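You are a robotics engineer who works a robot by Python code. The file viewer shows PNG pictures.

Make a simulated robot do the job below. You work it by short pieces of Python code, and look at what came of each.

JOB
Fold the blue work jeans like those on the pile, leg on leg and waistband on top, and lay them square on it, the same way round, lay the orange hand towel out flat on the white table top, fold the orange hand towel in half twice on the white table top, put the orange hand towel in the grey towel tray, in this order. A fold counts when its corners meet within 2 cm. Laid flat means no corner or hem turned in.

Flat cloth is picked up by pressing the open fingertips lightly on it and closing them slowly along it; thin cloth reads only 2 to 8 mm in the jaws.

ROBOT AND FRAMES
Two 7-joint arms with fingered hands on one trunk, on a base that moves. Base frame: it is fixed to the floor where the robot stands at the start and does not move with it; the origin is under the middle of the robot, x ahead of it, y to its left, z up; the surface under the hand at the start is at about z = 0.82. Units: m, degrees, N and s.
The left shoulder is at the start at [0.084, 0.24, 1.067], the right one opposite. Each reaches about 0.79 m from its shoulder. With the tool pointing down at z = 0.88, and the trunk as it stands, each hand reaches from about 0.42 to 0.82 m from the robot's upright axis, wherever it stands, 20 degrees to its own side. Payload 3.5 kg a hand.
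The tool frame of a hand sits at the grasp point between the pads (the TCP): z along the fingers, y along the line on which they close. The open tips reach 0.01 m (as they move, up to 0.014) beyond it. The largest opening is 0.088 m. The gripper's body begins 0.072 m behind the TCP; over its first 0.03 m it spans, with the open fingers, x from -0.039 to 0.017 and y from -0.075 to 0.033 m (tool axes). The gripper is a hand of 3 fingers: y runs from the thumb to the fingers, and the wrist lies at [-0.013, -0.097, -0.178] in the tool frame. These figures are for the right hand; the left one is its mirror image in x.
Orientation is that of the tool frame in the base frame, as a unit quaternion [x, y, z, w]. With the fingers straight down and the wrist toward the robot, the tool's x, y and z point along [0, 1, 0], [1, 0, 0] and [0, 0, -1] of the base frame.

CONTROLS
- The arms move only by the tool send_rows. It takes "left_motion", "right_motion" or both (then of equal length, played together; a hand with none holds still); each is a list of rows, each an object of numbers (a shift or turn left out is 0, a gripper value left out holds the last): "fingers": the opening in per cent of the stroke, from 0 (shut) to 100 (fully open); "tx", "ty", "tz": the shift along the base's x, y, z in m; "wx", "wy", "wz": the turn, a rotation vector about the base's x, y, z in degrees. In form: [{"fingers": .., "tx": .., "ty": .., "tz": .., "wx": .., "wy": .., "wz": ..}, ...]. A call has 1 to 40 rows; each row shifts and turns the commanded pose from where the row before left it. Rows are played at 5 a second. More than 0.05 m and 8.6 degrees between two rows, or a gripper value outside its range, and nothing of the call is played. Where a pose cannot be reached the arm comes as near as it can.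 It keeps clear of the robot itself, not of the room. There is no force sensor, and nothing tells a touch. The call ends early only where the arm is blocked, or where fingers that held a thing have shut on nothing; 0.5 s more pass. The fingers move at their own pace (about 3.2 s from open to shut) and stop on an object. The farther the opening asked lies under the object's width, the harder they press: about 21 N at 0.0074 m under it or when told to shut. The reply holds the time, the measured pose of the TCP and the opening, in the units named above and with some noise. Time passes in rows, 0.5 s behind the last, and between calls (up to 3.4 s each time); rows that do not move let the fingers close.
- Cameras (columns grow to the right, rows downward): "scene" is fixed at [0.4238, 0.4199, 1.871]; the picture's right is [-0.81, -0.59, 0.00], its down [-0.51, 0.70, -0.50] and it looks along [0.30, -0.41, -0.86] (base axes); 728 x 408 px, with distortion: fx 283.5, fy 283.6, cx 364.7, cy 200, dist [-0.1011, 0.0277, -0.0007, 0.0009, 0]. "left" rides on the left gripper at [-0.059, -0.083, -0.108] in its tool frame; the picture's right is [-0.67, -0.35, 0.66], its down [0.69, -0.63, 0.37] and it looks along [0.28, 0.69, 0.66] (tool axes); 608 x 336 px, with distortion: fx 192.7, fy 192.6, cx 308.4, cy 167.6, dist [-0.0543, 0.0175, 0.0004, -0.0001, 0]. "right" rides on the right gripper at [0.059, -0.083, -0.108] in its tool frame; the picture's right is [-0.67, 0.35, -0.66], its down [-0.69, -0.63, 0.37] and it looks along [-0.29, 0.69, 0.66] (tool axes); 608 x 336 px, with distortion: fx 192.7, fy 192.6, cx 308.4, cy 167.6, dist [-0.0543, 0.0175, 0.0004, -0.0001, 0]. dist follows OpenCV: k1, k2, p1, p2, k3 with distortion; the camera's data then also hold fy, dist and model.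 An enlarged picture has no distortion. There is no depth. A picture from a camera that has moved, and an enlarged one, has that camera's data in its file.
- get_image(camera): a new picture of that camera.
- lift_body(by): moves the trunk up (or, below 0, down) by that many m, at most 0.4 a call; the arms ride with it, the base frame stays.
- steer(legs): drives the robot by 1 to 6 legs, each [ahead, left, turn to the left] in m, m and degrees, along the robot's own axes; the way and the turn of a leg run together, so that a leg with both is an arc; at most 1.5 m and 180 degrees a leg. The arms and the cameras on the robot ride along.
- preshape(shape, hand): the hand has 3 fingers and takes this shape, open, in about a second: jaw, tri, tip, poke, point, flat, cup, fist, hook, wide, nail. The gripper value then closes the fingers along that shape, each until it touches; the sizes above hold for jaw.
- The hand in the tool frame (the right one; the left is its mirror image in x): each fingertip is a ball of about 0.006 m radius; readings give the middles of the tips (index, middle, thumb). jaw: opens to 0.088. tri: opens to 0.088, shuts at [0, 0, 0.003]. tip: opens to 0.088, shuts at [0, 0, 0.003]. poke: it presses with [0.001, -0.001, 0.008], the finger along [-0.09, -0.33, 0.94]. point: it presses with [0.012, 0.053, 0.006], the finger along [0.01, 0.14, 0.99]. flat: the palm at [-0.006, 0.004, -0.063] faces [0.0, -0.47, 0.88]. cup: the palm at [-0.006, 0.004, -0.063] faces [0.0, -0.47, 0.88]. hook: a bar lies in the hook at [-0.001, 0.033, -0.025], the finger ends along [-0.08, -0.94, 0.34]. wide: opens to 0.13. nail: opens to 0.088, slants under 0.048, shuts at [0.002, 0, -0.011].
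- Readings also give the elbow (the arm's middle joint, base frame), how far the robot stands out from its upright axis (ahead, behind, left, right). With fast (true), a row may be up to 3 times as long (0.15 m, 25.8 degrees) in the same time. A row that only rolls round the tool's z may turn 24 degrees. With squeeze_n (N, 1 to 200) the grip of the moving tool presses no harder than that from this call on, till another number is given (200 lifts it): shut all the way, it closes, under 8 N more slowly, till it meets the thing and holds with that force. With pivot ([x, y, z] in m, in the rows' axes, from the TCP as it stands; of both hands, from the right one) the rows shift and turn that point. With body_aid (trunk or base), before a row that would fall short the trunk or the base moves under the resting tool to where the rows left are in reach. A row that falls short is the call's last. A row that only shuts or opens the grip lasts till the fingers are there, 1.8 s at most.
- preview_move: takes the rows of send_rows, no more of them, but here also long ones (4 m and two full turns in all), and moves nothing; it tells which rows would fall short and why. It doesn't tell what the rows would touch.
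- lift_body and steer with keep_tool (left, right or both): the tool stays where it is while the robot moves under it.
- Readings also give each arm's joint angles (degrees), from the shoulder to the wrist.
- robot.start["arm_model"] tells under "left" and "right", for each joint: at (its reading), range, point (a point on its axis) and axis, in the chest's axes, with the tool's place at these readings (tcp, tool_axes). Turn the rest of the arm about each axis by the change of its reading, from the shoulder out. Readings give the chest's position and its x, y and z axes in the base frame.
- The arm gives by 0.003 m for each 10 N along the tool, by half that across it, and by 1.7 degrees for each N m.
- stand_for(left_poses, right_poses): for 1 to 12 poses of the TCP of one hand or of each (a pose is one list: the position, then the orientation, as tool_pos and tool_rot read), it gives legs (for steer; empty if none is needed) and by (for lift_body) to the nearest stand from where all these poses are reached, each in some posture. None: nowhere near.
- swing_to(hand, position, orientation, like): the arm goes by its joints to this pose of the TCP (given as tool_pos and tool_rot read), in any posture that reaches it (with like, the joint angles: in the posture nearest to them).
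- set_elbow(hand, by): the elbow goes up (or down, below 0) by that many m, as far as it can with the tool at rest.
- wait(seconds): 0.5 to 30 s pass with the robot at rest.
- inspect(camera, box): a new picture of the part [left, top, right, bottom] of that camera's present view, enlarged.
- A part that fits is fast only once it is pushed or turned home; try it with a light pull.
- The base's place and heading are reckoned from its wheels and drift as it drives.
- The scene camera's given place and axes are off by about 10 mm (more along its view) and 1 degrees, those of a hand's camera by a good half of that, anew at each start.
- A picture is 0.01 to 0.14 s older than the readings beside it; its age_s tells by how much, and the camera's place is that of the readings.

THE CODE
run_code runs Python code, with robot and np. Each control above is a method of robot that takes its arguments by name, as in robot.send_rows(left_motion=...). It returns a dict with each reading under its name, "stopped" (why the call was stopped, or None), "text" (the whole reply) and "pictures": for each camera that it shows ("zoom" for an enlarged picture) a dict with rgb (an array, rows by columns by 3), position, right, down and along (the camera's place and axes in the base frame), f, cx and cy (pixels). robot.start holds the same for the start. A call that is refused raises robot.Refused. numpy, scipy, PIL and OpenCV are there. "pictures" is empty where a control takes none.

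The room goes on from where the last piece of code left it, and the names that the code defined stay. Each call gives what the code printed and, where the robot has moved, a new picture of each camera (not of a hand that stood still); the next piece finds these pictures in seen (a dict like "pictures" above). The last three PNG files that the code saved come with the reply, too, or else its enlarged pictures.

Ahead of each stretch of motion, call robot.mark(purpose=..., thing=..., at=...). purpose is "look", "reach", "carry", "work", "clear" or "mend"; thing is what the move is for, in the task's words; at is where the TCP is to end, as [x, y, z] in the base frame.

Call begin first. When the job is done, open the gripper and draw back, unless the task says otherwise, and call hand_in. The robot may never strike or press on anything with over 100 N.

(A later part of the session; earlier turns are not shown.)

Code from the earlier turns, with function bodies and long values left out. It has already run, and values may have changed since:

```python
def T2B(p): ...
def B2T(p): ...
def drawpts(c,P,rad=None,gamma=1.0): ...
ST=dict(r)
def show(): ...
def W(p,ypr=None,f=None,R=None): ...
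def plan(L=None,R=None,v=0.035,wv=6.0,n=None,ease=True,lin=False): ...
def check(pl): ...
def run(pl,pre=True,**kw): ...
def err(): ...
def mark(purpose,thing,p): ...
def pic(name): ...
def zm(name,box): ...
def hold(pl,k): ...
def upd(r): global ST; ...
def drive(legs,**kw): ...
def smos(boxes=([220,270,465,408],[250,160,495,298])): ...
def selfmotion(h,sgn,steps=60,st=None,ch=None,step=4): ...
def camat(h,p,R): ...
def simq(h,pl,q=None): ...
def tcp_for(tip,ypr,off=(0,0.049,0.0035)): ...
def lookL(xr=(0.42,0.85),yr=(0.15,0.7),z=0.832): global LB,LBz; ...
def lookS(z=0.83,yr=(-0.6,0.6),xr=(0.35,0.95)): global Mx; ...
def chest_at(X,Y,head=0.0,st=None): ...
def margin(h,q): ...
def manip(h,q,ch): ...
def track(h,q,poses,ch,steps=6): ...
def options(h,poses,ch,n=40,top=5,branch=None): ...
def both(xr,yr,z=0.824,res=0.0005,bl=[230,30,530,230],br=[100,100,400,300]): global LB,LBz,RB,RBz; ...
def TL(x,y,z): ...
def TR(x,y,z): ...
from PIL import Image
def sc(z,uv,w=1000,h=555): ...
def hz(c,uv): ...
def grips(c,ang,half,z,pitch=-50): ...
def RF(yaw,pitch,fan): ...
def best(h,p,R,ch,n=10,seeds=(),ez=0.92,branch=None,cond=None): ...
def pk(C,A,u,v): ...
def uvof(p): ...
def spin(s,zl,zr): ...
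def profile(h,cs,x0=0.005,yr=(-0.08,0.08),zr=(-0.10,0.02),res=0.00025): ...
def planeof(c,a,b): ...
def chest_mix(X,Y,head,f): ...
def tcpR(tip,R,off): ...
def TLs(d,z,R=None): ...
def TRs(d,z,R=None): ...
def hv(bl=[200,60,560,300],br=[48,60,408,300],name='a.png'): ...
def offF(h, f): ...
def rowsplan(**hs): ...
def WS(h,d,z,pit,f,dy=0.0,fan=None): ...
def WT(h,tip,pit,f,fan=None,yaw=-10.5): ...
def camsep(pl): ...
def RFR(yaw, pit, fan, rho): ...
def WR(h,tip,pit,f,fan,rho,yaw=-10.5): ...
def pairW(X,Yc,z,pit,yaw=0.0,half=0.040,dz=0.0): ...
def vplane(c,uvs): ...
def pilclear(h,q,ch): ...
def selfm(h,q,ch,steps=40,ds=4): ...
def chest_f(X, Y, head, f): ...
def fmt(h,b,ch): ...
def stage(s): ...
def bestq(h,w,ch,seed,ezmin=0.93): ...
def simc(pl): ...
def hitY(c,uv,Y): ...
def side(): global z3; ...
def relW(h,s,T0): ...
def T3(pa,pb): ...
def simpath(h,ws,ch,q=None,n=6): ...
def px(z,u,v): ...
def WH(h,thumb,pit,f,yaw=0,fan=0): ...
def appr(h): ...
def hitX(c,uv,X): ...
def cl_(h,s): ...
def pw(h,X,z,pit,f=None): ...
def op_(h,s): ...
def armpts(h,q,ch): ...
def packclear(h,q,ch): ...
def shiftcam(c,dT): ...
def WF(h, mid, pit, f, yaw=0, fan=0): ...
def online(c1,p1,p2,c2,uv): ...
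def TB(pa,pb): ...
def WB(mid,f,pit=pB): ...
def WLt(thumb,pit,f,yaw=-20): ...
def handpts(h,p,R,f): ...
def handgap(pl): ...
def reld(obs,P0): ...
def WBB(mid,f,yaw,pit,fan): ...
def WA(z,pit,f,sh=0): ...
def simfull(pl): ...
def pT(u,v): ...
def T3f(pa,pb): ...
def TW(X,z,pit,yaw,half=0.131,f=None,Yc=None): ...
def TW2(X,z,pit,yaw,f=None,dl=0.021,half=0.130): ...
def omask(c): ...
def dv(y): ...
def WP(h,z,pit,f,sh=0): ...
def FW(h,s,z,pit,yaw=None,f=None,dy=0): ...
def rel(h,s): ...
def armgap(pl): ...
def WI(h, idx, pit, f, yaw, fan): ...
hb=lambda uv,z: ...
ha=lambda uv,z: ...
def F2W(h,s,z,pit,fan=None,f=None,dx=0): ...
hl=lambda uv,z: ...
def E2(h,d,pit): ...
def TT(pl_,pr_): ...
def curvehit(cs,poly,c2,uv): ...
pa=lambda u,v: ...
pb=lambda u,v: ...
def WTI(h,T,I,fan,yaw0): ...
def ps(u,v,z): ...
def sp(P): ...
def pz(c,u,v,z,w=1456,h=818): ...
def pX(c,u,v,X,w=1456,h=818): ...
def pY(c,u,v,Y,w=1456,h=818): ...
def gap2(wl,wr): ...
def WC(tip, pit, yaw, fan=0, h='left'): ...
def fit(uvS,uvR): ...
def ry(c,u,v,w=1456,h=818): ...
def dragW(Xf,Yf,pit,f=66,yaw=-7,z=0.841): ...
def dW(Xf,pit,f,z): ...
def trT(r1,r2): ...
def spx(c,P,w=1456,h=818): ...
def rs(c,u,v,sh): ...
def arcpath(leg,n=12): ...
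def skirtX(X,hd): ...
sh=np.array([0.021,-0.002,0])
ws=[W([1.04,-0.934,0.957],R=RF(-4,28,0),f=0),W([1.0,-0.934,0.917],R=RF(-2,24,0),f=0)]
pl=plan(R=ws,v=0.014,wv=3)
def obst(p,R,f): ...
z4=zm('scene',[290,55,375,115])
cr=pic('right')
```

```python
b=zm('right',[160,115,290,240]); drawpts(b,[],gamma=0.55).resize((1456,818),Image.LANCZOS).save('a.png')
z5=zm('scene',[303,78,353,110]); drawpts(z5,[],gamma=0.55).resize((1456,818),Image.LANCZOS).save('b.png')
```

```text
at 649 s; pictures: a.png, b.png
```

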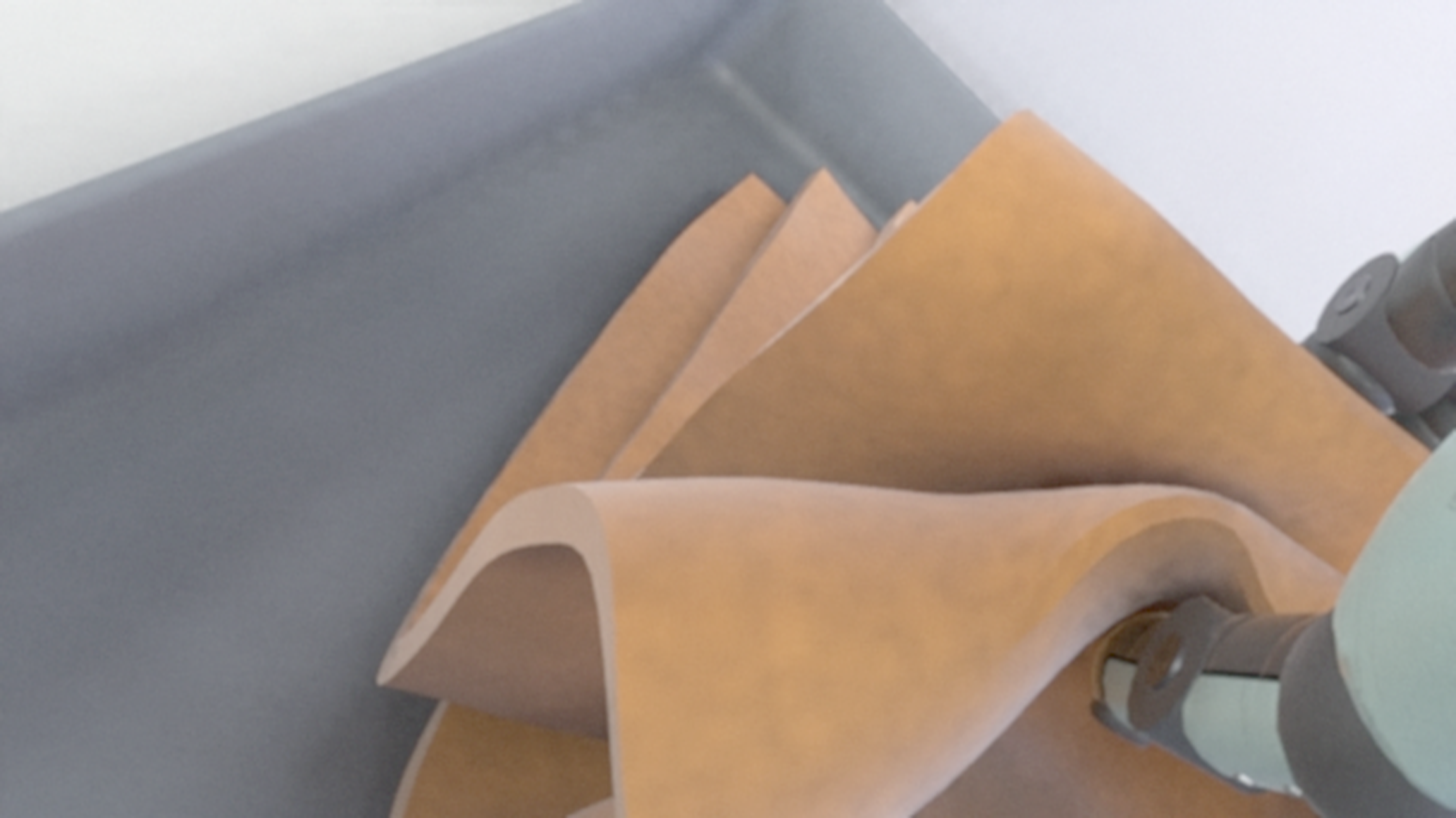

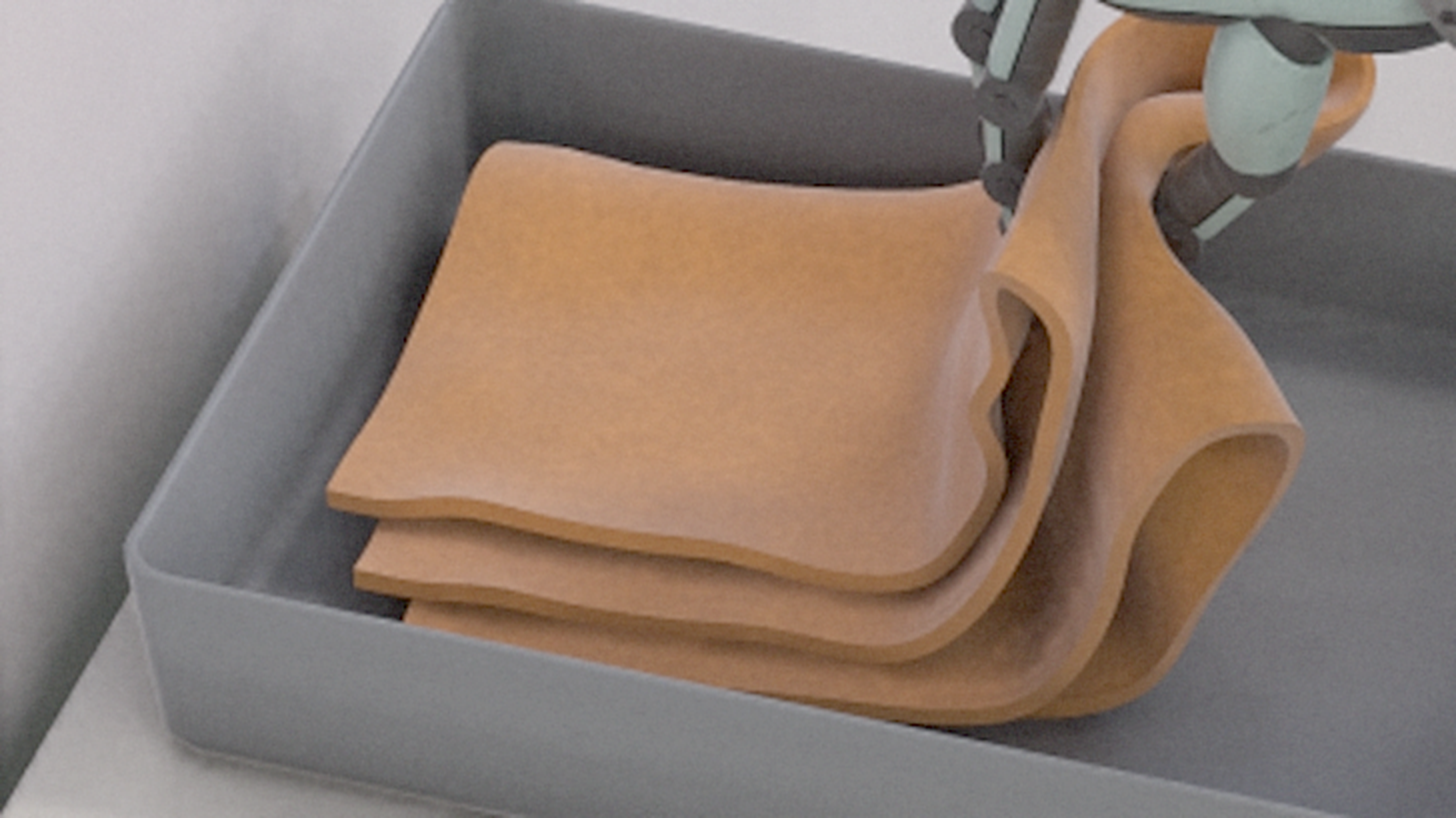

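```python
for nm,r_,s in [('L4',(912,202),(327,490)),('L3',(826,168),(355,570)),('L2',(753,173),(400,628))]:
    x,e=trT(ry(b,*r_),rs(z5,*s,sh)); print(nm,x.round(4),round(e,4))
print('floor corner',pz(b,712,62,0.823),'L2 edge',pz(b,570,380,0.831),pz(b,675,240,0.832))
print('bend L1',pz(z5,1140,700,0.83)+sh,'lapel',trT(ry(cr,413,545,1216,672),rs(z5,1302,432,sh))[0].round(3),'spine end',pz(z5,492,148,0.84)+sh,'spine',pz(z5,880,190,0.835)+sh)
```

```text
L4 [ 1.1613 -0.8828  0.8452] 0.0011
L3 [ 1.1479 -0.8632  0.8425] 0.0008
L2 [ 1.1345 -0.8537  0.8367] 0.002
floor corner [ 1.1831 -0.8244  0.823 ] L2 edge [ 1.0532 -0.8606  0.831 ] [ 1.1011 -0.8537  0.832 ]
bend L1 [ 0.9748 -0.884   0.83  ] lapel [ 0.938 -0.901  0.893] spine end [ 1.1691 -1.0088  0.84  ] spine [ 1.0807 -1.0249  0.835 ]
at 649 s; pictures: none, as the robot has not moved
```

```python
w=W([0.972,-0.922,0.915],R=RF(2,22,0),f=0); print(obst(w['p'],w['R'],10))
pl=plan(R=[w],v=0.006,wv=2); print(simc(pl)[-1])
mark('work','orange hand towel',B2T(w['p'])); r=run(pl); show()
b=zm('right',[160,95,310,250]); drawpts(b,[],gamma=0.55).resize((1456,818),Image.LANCZOS).save('a.png')
z5=zm('scene',[303,76,363,112]); drawpts(z5,[],gamma=0.55).resize((1456,818),Image.LANCZOS).save('b.png')
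```

```text
('jeans', 0.038, 11, 'rim', 0.074, 8)
(np.float64(0.087), 45, np.float64(0.0))
t 650.9 base (array([ 0.1636, -0.6916]), np.float64(50.3)) chest z 1.1298
left [ 0.3189 -0.1449  0.9507] ypr [14.1 30.2 -0.1] gap 0.0258 q [38, 84, -39, 121, 55, -20, 38] elb [-0.13 -0.23  1.1 ] 
    tips [[-0.005, 0.0196, 0.0039], [0.0092, 0.0186, 0.0023], [-0.0003, -0.0189, 0.0016]]
right [ 0.9693 -0.9201  0.9159] ypr [ 1.9 22.1  0. ] gap 0.0061 q [-22, 60, 43, 90, 52, -53, 46] elb [ 0.54 -1.03  1.01] 
    tips [[0.0049, 0.0079, 0.0031], [-0.009, 0.0082, 0.0024], [0.0015, -0.0121, 0.0039]]
at 651 s; pictures: scene, right, a.png, b.png
```

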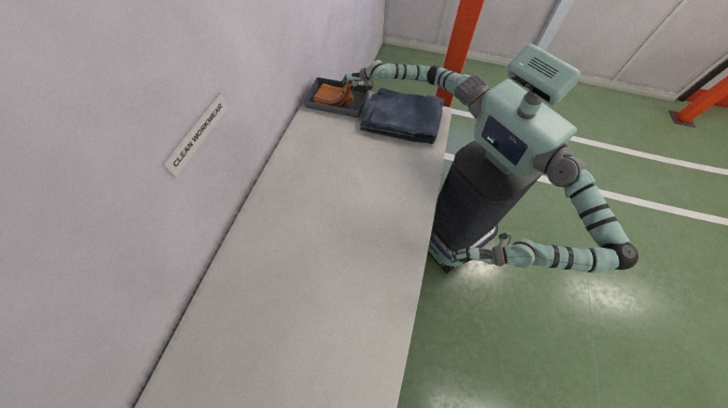

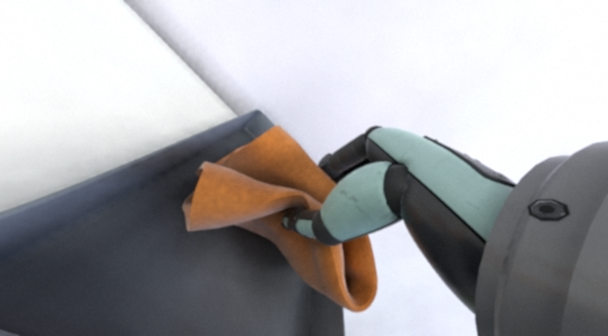

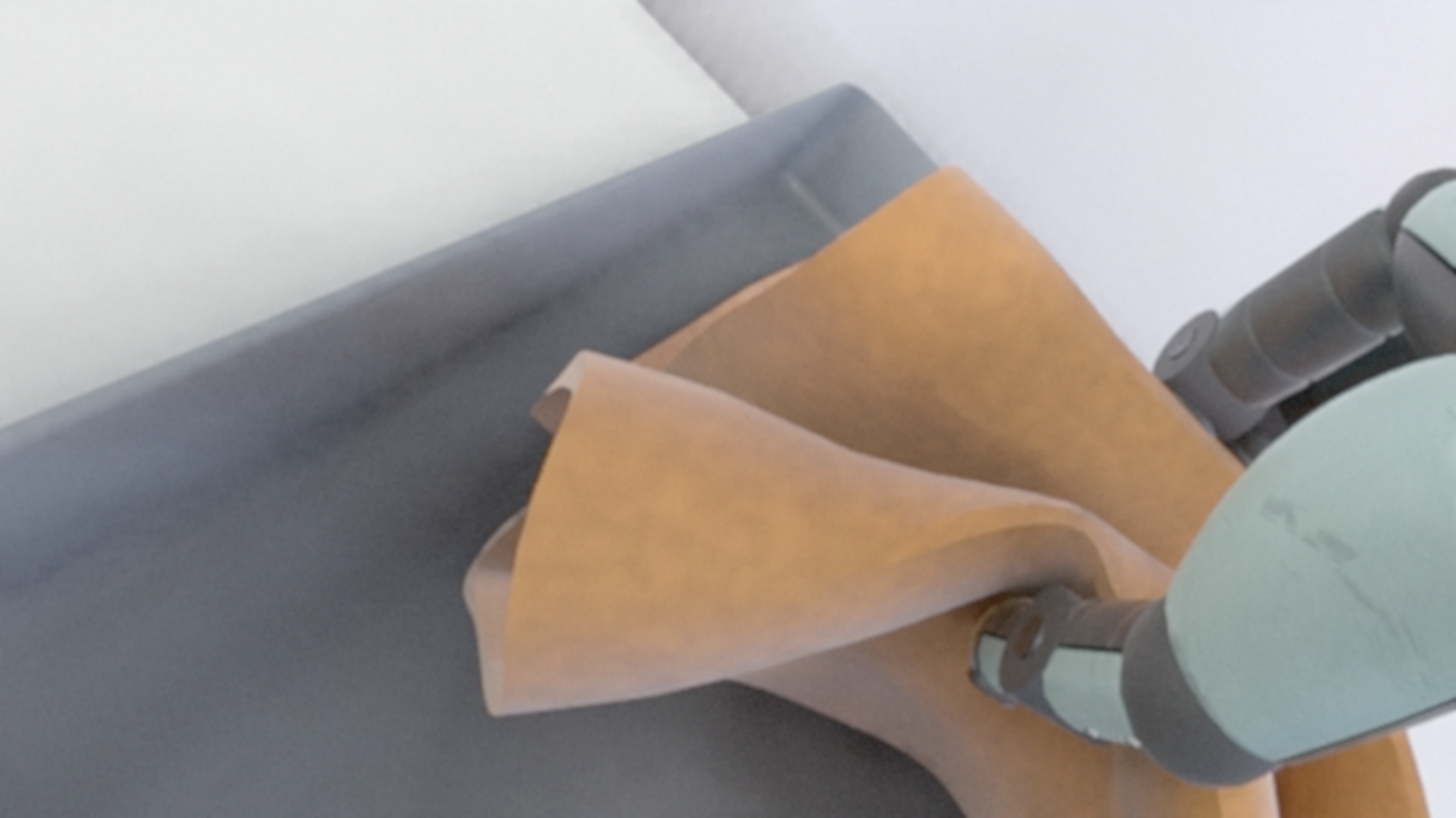

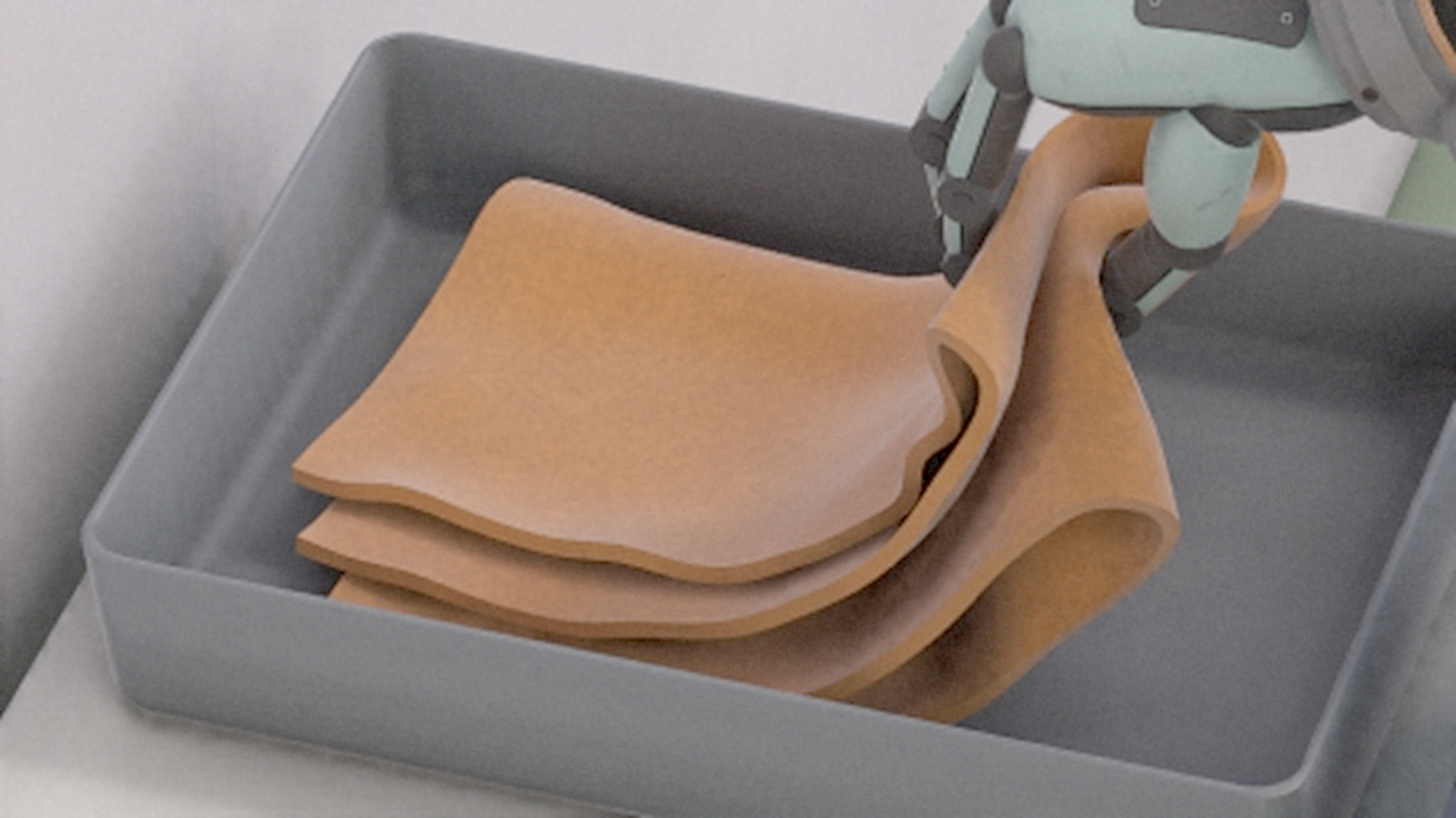

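```python
print('L4',pz(z5,293,467,0.848)+sh,'L3',pz(z5,297,540,0.843)+sh,'spine end',pz(z5,512,183,0.842)+sh,'spine',pz(z5,880,275,0.835)+sh)
PIL=(0.42,0.53,-1.27,-1.14)
TR=(0.879,1.182,-1.030,-0.822,0.868)
def obst(p,R,f):
    P,rr=handpts('right',p,R,f); P=B2T(P)
    lo=np.array([0.48,-1.03,0.8]); hi=np.array([0.862,-0.735,0.92])
    dj=np.linalg.norm(np.maximum(np.maximum(lo-P,P-hi),0),axis=1)-rr
    out={'jeans':(round(float(dj.min()),3),int(dj.argmin()))}
    for nm,lo,hi in [('near',[TR[0],TR[2],0.8],[TR[0]+0.003,TR[3],TR[4]]),('far',[TR[1]-0.003,TR[2],0.8],[TR[1],TR[3],TR[4]]),('left',[TR[0],TR[3]-0.003,0.8],[TR[1],TR[3],TR[4]]),('right',[TR[0],TR[2],0.8],[TR[1],TR[2]+0.003,TR[4]])]:
        d=np.linalg.norm(np.maximum(np.maximum(np.array(lo)-P,P-np.array(hi)),0),axis=1)-rr; out[nm]=(round(float(d.min()),3),int(d.argmin()))
    return out
ws=[W([0.958,-0.924,0.888],R=RF(0,17,0),f=0),W([0.951,-0.926,0.862],R=RF(0,10,0),f=0)]
for w in ws: print(obst(w['p'],w['R'],8))
print(obst(T2B([0.938,-0.926,0.866]),RF(0,4,0),38))
pl=plan(R=ws,v=0.010,wv=2.5); simfull(pl); print(simc(pl)[-1])
zP=zm('scene',[380,0,520,130]); drawpts(zP,[],gamma=0.6).resize((1456,818),Image.LANCZOS).save('b.png')
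print('elbow px',spx(zP,B2T(ST['right_elbow'])-sh))
```

```text
L4 [ 1.1546 -0.8873  0.848 ] L3 [ 1.1472 -0.868   0.843 ] spine end [ 1.1415 -1.011   0.842 ] spine [ 1.0423 -1.0107  0.835 ]
{'jeans': (0.021, 11), 'near': (0.049, 8), 'far': (0.198, 1), 'left': (0.085, 11), 'right': (0.093, 0)}
{'jeans': (0.008, 11), 'near': (0.03, 8), 'far': (0.192, 2), 'left': (0.074, 11), 'right': (0.088, 8)}
{'jeans': (0.016, 8), 'near': (0.021, 7), 'far': (0.19, 2), 'left': (0.087, 11), 'right': (0.088, 0)}
right maxerr 0.0002 minmargin 45 maxdq 2 tabl 0.166 pack 0.084
     [-21, 61, 42, 89, 53, -53, 46] [0.55, -1.03, 1.01]
     [-21, 61, 42, 89, 53, -54, 47] [0.54, -1.03, 1.01]
     [-21, 60, 41, 89, 53, -56, 48] [0.54, -1.03, 1.01]
     [-21, 60, 40, 89, 54, -57, 49] [0.54, -1.03, 1.01]
     [-21, 61, 39, 88, 56, -58, 49] [0.55, -1.03, 1.01]
     [-21, 62, 38, 86, 58, -59, 48] [0.55, -1.03, 1.01]
     [-20, 62, 37, 85, 60, -60, 48] [0.55, -1.03, 1.01]
     [-20, 62, 37, 85, 61, -60, 47] [0.55, -1.03, 1.01]
     [-20, 62, 37, 85, 61, -60, 47] [0.55, -1.03, 1.01]
(np.float64(0.112), 46, np.float64(0.0001))
elbow px (626, 478)
at 651 s; pictures: b.png
```

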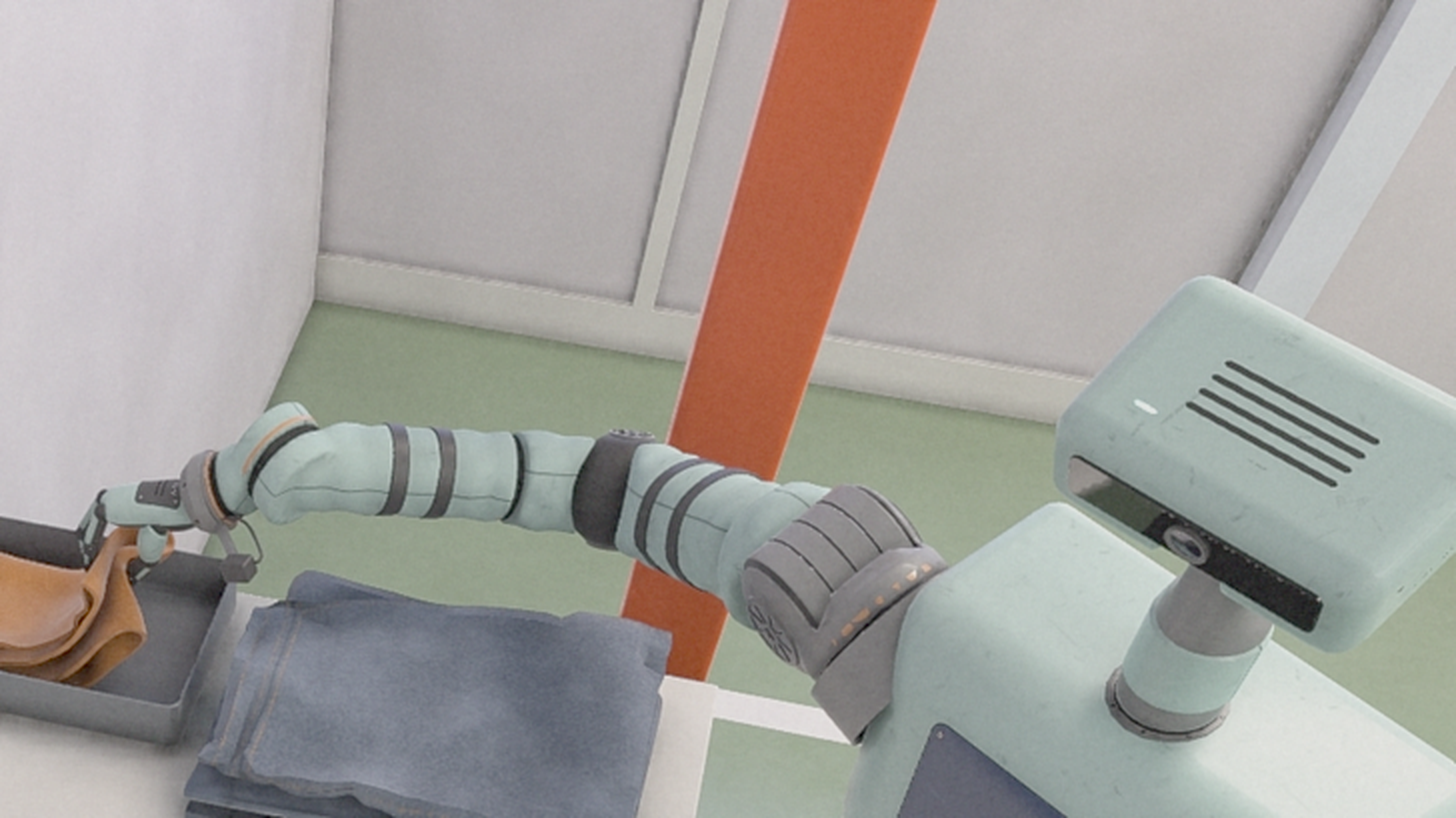

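```python
ws=[W([0.957,-0.924,0.888],R=RF(1,14,0),f=0),W([0.949,-0.926,0.863],R=RF(1,6,0),f=0)]
print(obst(ws[-1]['p'],ws[-1]['R'],8))
pl=plan(R=ws,v=0.010,wv=2.5)
mark('carry','orange hand towel',B2T(ws[-1]['p'])); r=run(pl); show(); err()
b=zm('right',[130,80,400,330]); drawpts(b,[],gamma=0.55).resize((1456,818),Image.LANCZOS).save('a.png')
z5=zm('scene',[303,74,378,118]); drawpts(z5,[],gamma=0.55).resize((1456,818),Image.LANCZOS).save('b.png')
```

```text
{'jeans': (0.016, 11), 'near': (0.034, 8), 'far': (0.191, 2), 'left': (0.08, 11), 'right': (0.088, 1)}
t 653.0 base (array([ 0.1636, -0.6916]), np.float64(50.3)) chest z 1.1298
left [ 0.319  -0.1448  0.9506] ypr [14.1 30.2 -0.1] gap 0.0258 q [38, 84, -39, 121, 55, -20, 38] elb [-0.13 -0.23  1.1 ] 
    tips [[-0.005, 0.0196, 0.0039], [0.0092, 0.0186, 0.0023], [-0.0003, -0.0189, 0.0016]]
right [ 0.9463 -0.9244  0.8635] ypr [ 1.   5.9 -0.3] gap 0.0059 q [-21, 65, 37, 83, 68, -63, 46] elb [ 0.56 -1.03  1.03] 
    tips [[0.0053, 0.0066, 0.0033], [-0.0092, 0.0067, 0.0027], [0.0004, -0.0135, 0.0031]]
left meas-cmd mm [-1.1  1.  -0.5]
right meas-cmd mm [-2.7  1.6  0.5]
at 653 s; pictures: scene, right, a.png, b.png
```

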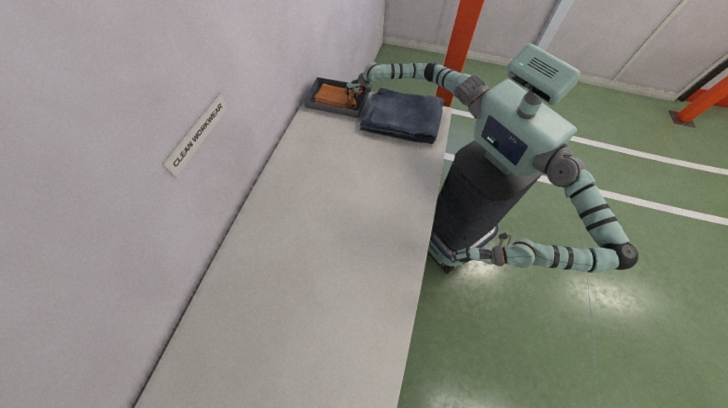

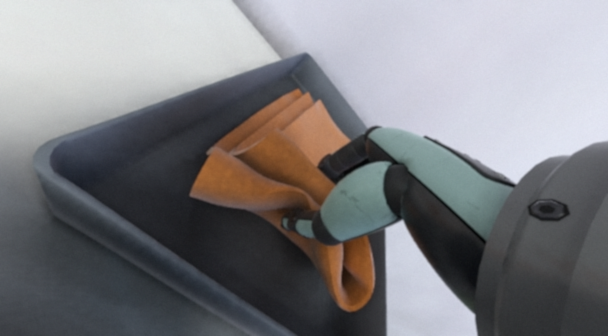

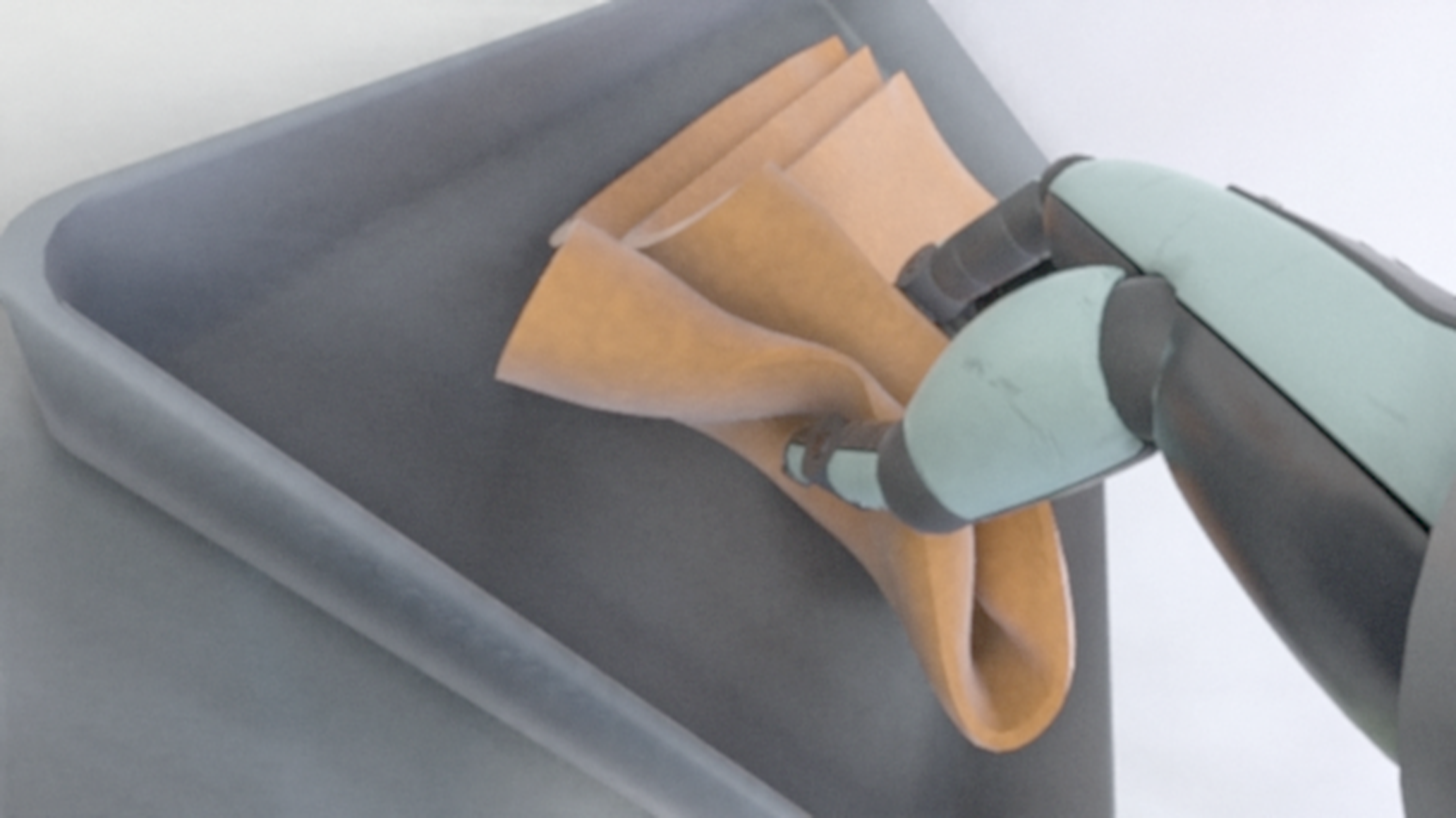

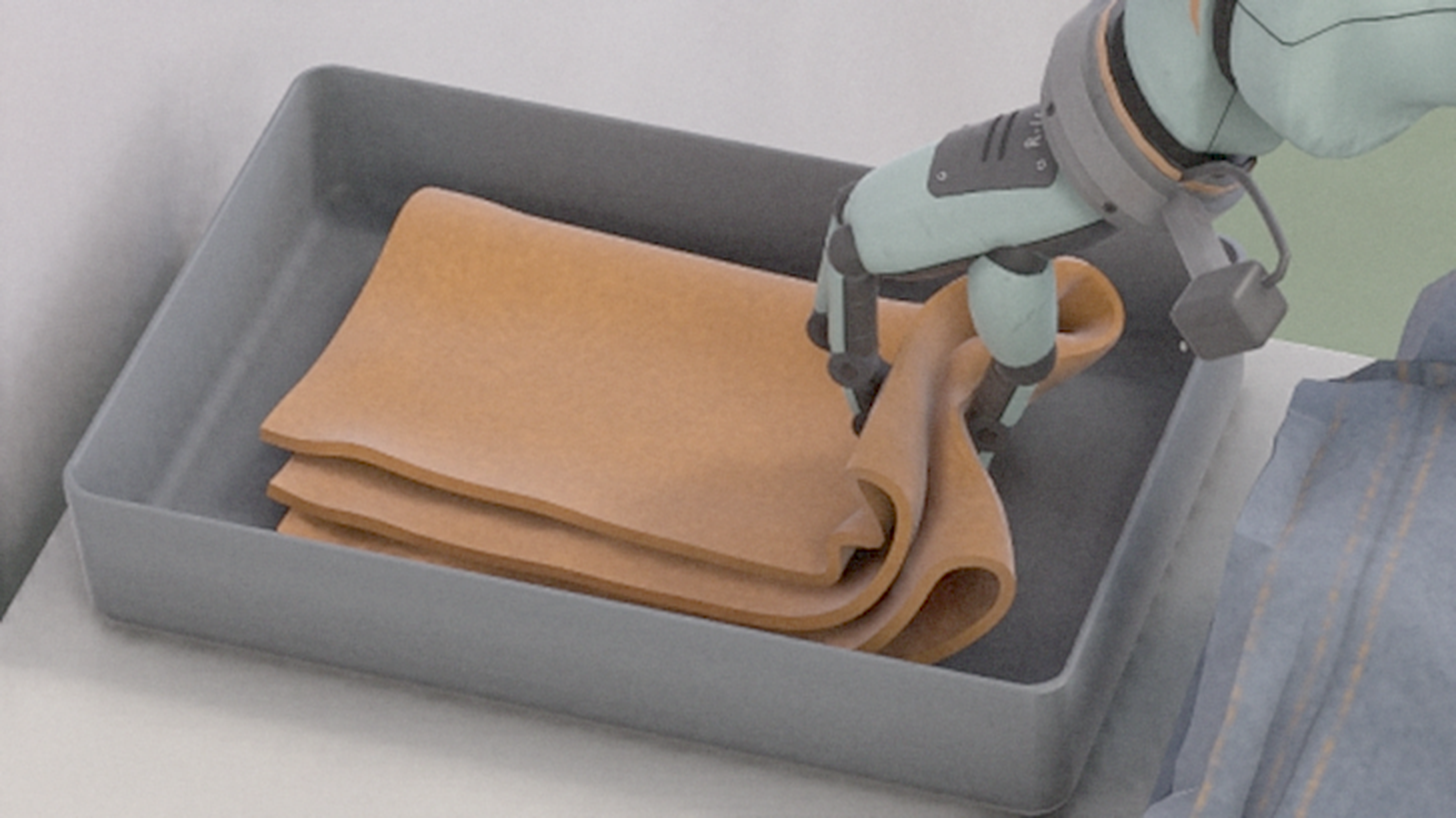

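```python
for nm,r_,s in [('L4',(903,71),(262,430)),('L3',(868,46),(267,486)),('L2',(838,36),(274,535)),('bot near',(497,378),(1012,590)),('flip',(768,163),(850,467))]:
    x,e=trT(ry(b,*r_),rs(z5,*s,sh)); print(nm,x.round(4),round(e,4))
print('near rim',pz(b,200,395,0.868),pz(b,700,735,0.868),'left rim',pz(b,300,112,0.868),'spine end',pz(z5,425,190,0.842)+sh)
```

```text
L4 [ 1.1457 -0.8854  0.849 ] 0.0009
L3 [ 1.1371 -0.8653  0.8464] 0.0008
L2 [ 1.1312 -0.8526  0.8402] 0.0011
bot near [ 0.9029 -0.8654  0.8599] 0.0042
flip [ 0.9541 -0.8707  0.8893] 0.0003
near rim [ 0.875  -0.8459  0.868 ] [ 0.8759 -0.921   0.868 ] left rim [ 0.908  -0.8209  0.868 ] spine end [ 1.1387 -1.011   0.842 ]
at 653 s; pictures: none, as the robot has not moved
```

```python
Fm=np.array([0.9555,-0.928,0.8615])
seq=[(6,6,0,0),(12,5,0,0),(18,3.5,0,0),(24,2,0,0),(30,0,-0.001,0.001),(35,-2,-0.002,0.004),(38,-5,-0.003,0.012),(38,-8,-0.003,0.024),(38,-8,0.0,0.038),(38,-6,0.006,0.05)]
ws=[WF('right',Fm+[dx,0,dz],pit,max(f,8),1,0) for f,pit,dx,dz in seq]
for w,s in zip(ws,seq): w['f']=s[0]
for w in ws[4:]: o=obst(w['p'],w['R'],w['f']); print(B2T(w['p']).round(3),o['jeans'],o['near'])
pl=rowsplan(right=ws); print(simc(pl)[-1])
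mark('clear','orange hand towel',B2T(ws[-1]['p'])); r=run(pl); show()
b=zm('right',[100,80,400,336]); drawpts(b,[],gamma=0.55).resize((1456,818),Image.LANCZOS).save('a.png')
z5=zm('scene',[303,74,378,118]); drawpts(z5,[],gamma=0.55).resize((1456,818),Image.LANCZOS).save('b.png')
```

```text
[ 0.935 -0.926  0.865] (0.017, 8) (0.024, 7)
[ 0.932 -0.926  0.869] (0.017, 8) (0.021, 6)
[ 0.93  -0.926  0.878] (0.021, 8) (0.021, 6)
[ 0.93  -0.926  0.891] (0.031, 7) (0.03, 6)
[ 0.933 -0.926  0.905] (0.036, 7) (0.042, 6)
[ 0.939 -0.926  0.916] (0.045, 7) (0.054, 6)
(np.float64(0.13), 45, np.float64(0.0002))
t 656.1 base (array([ 0.1636, -0.6916]), np.float64(50.3)) chest z 1.1298
left [ 0.3189 -0.1449  0.9507] ypr [14.1 30.2 -0.1] gap 0.0258 q [38, 84, -39, 121, 55, -20, 38] elb [-0.13 -0.23  1.1 ] 
    tips [[-0.005, 0.0196, 0.0039], [0.0092, 0.0186, 0.0023], [-0.0003, -0.0189, 0.0016]]
right [ 0.938  -0.9244  0.9175] ypr [ 1.  -6.3 -0.1] gap 0.0331 q [-22, 76, 40, 76, 90, -80, 46] elb [ 0.59 -1.02  1.08] 
    tips [[0.005, 0.0224, 0.0036], [-0.0088, 0.0229, 0.0029], [-0.0002, -0.0227, 0.0031]]
at 656 s; pictures: scene, right, a.png, b.png
```

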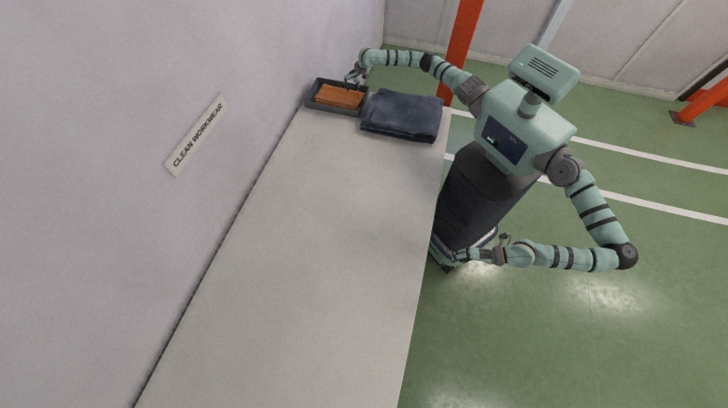

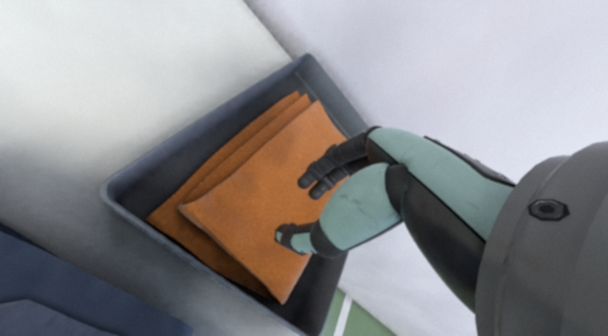

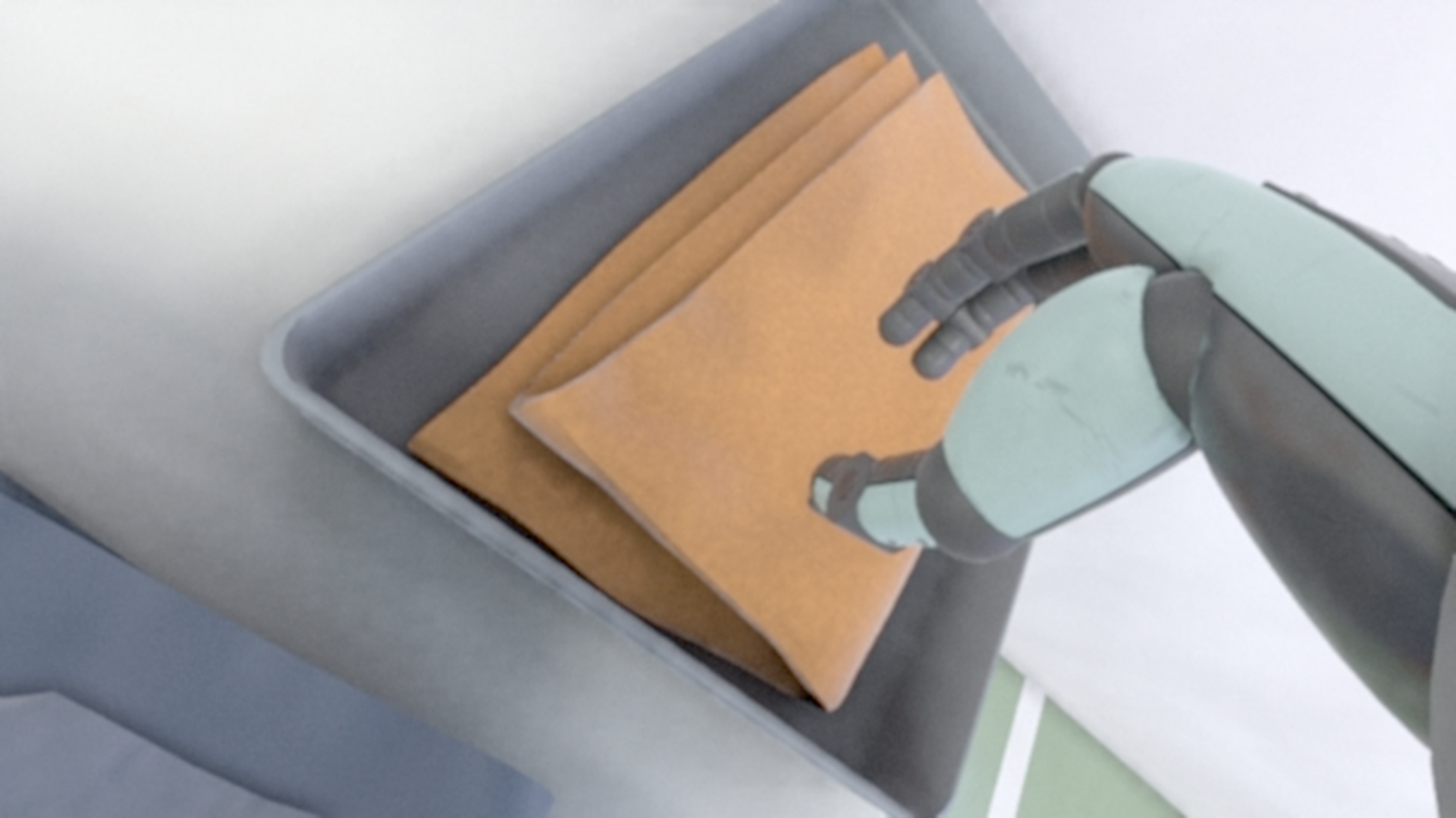

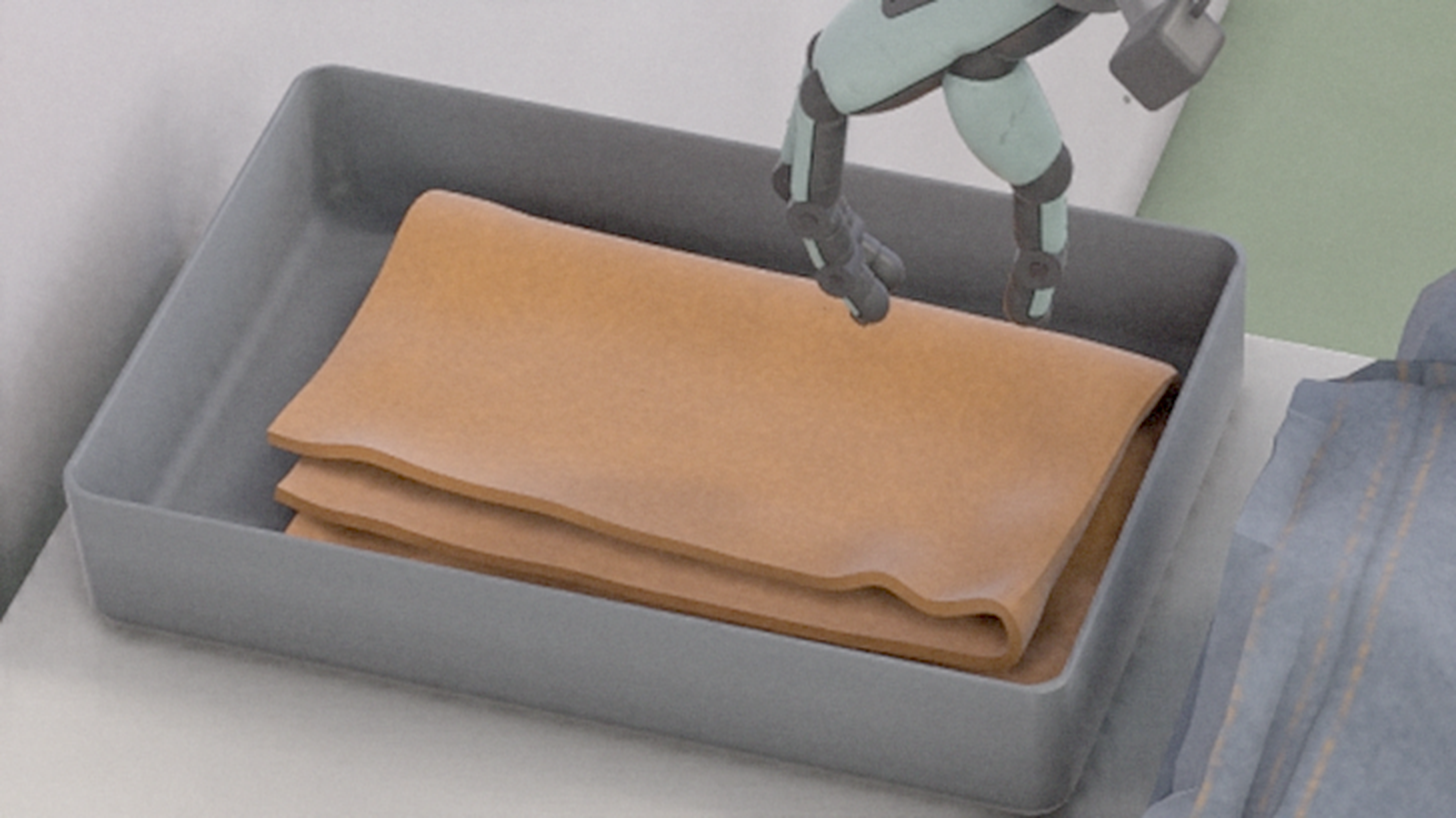

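```python
for nm,r_,s in [('L4',(941,72),(268,433)),('L3',(905,52),(275,490)),('L2',(877,42),(282,540)),('flip',(510,410),(1025,640)),('spine near',(833,712),(1178,372))]:
    x,e=trT(ry(b,*r_),rs(z5,*s,sh)); print(nm,x.round(4),round(e,4))
print('bot near',pz(b,408,445,0.828))
print('L2 edge',[pz(b,u,v,0.832)[:2].round(3).tolist() for u,v in [(500,360),(600,260),(700,175),(790,103)]])
print('L3 edge',[pz(b,u,v,0.837)[:2].round(3).tolist() for u,v in [(560,350),(640,275),(740,190),(830,113)]])
print('L4 edge',[pz(b,u,v,0.843)[:2].round(3).tolist() for u,v in [(620,348),(700,285),(790,200),(870,130)]])
print('scene L4 edge',[(pz(z5,u,v,0.843)+sh)[:2].round(3).tolist() for u,v in [(350,442),(440,478),(560,508),(700,550),(830,578),(880,572)]])
print('spine',[(pz(z5,u,v,0.84)+sh)[:2].round(3).tolist() for u,v in [(430,193),(600,230),(800,278),(1050,332)]])
print('rim',[pz(b,u,v,0.868)[:2].round(3).tolist() for u,v in [(300,310),(500,178),(760,12),(330,425),(880,810)]])
a=zm('right',[270,75,340,125]); drawpts(a,[],gamma=0.55).resize((1456,818),Image.LANCZOS).save('a.png')
```

```text
L4 [ 1.1437 -0.8849  0.8486] 0.0007
L3 [ 1.1344 -0.8648  0.8455] 0.0001
L2 [ 1.1284 -0.8514  0.8398] 0.0009
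flip [ 0.8985 -0.8624  0.8461] 0.0033
spine near [ 0.8887 -0.9996  0.8366] 0.0032
bot near [ 0.8791 -0.8511  0.828 ]
L2 edge [[0.907, -0.85], [0.949, -0.847], [1.0, -0.846], [1.061, -0.847]]
L3 edge [[0.918, -0.859], [0.952, -0.859], [1.005, -0.86], [1.071, -0.862]]
L4 edge [[0.928, -0.871], [0.961, -0.875], [1.015, -0.876], [1.078, -0.88]]
scene L4 edge [[1.121, -0.894], [1.09, -0.886], [1.051, -0.883], [1.005, -0.877], [0.964, -0.876], [0.951, -0.882]]
spine [[1.138, -1.012], [1.081, -1.01], [1.014, -1.005], [0.932, -1.002]]
rim [[0.884, -0.821], [0.933, -0.82], [1.047, -0.819], [0.872, -0.842], [0.873, -1.007]]
at 656 s; pictures: a.png
```

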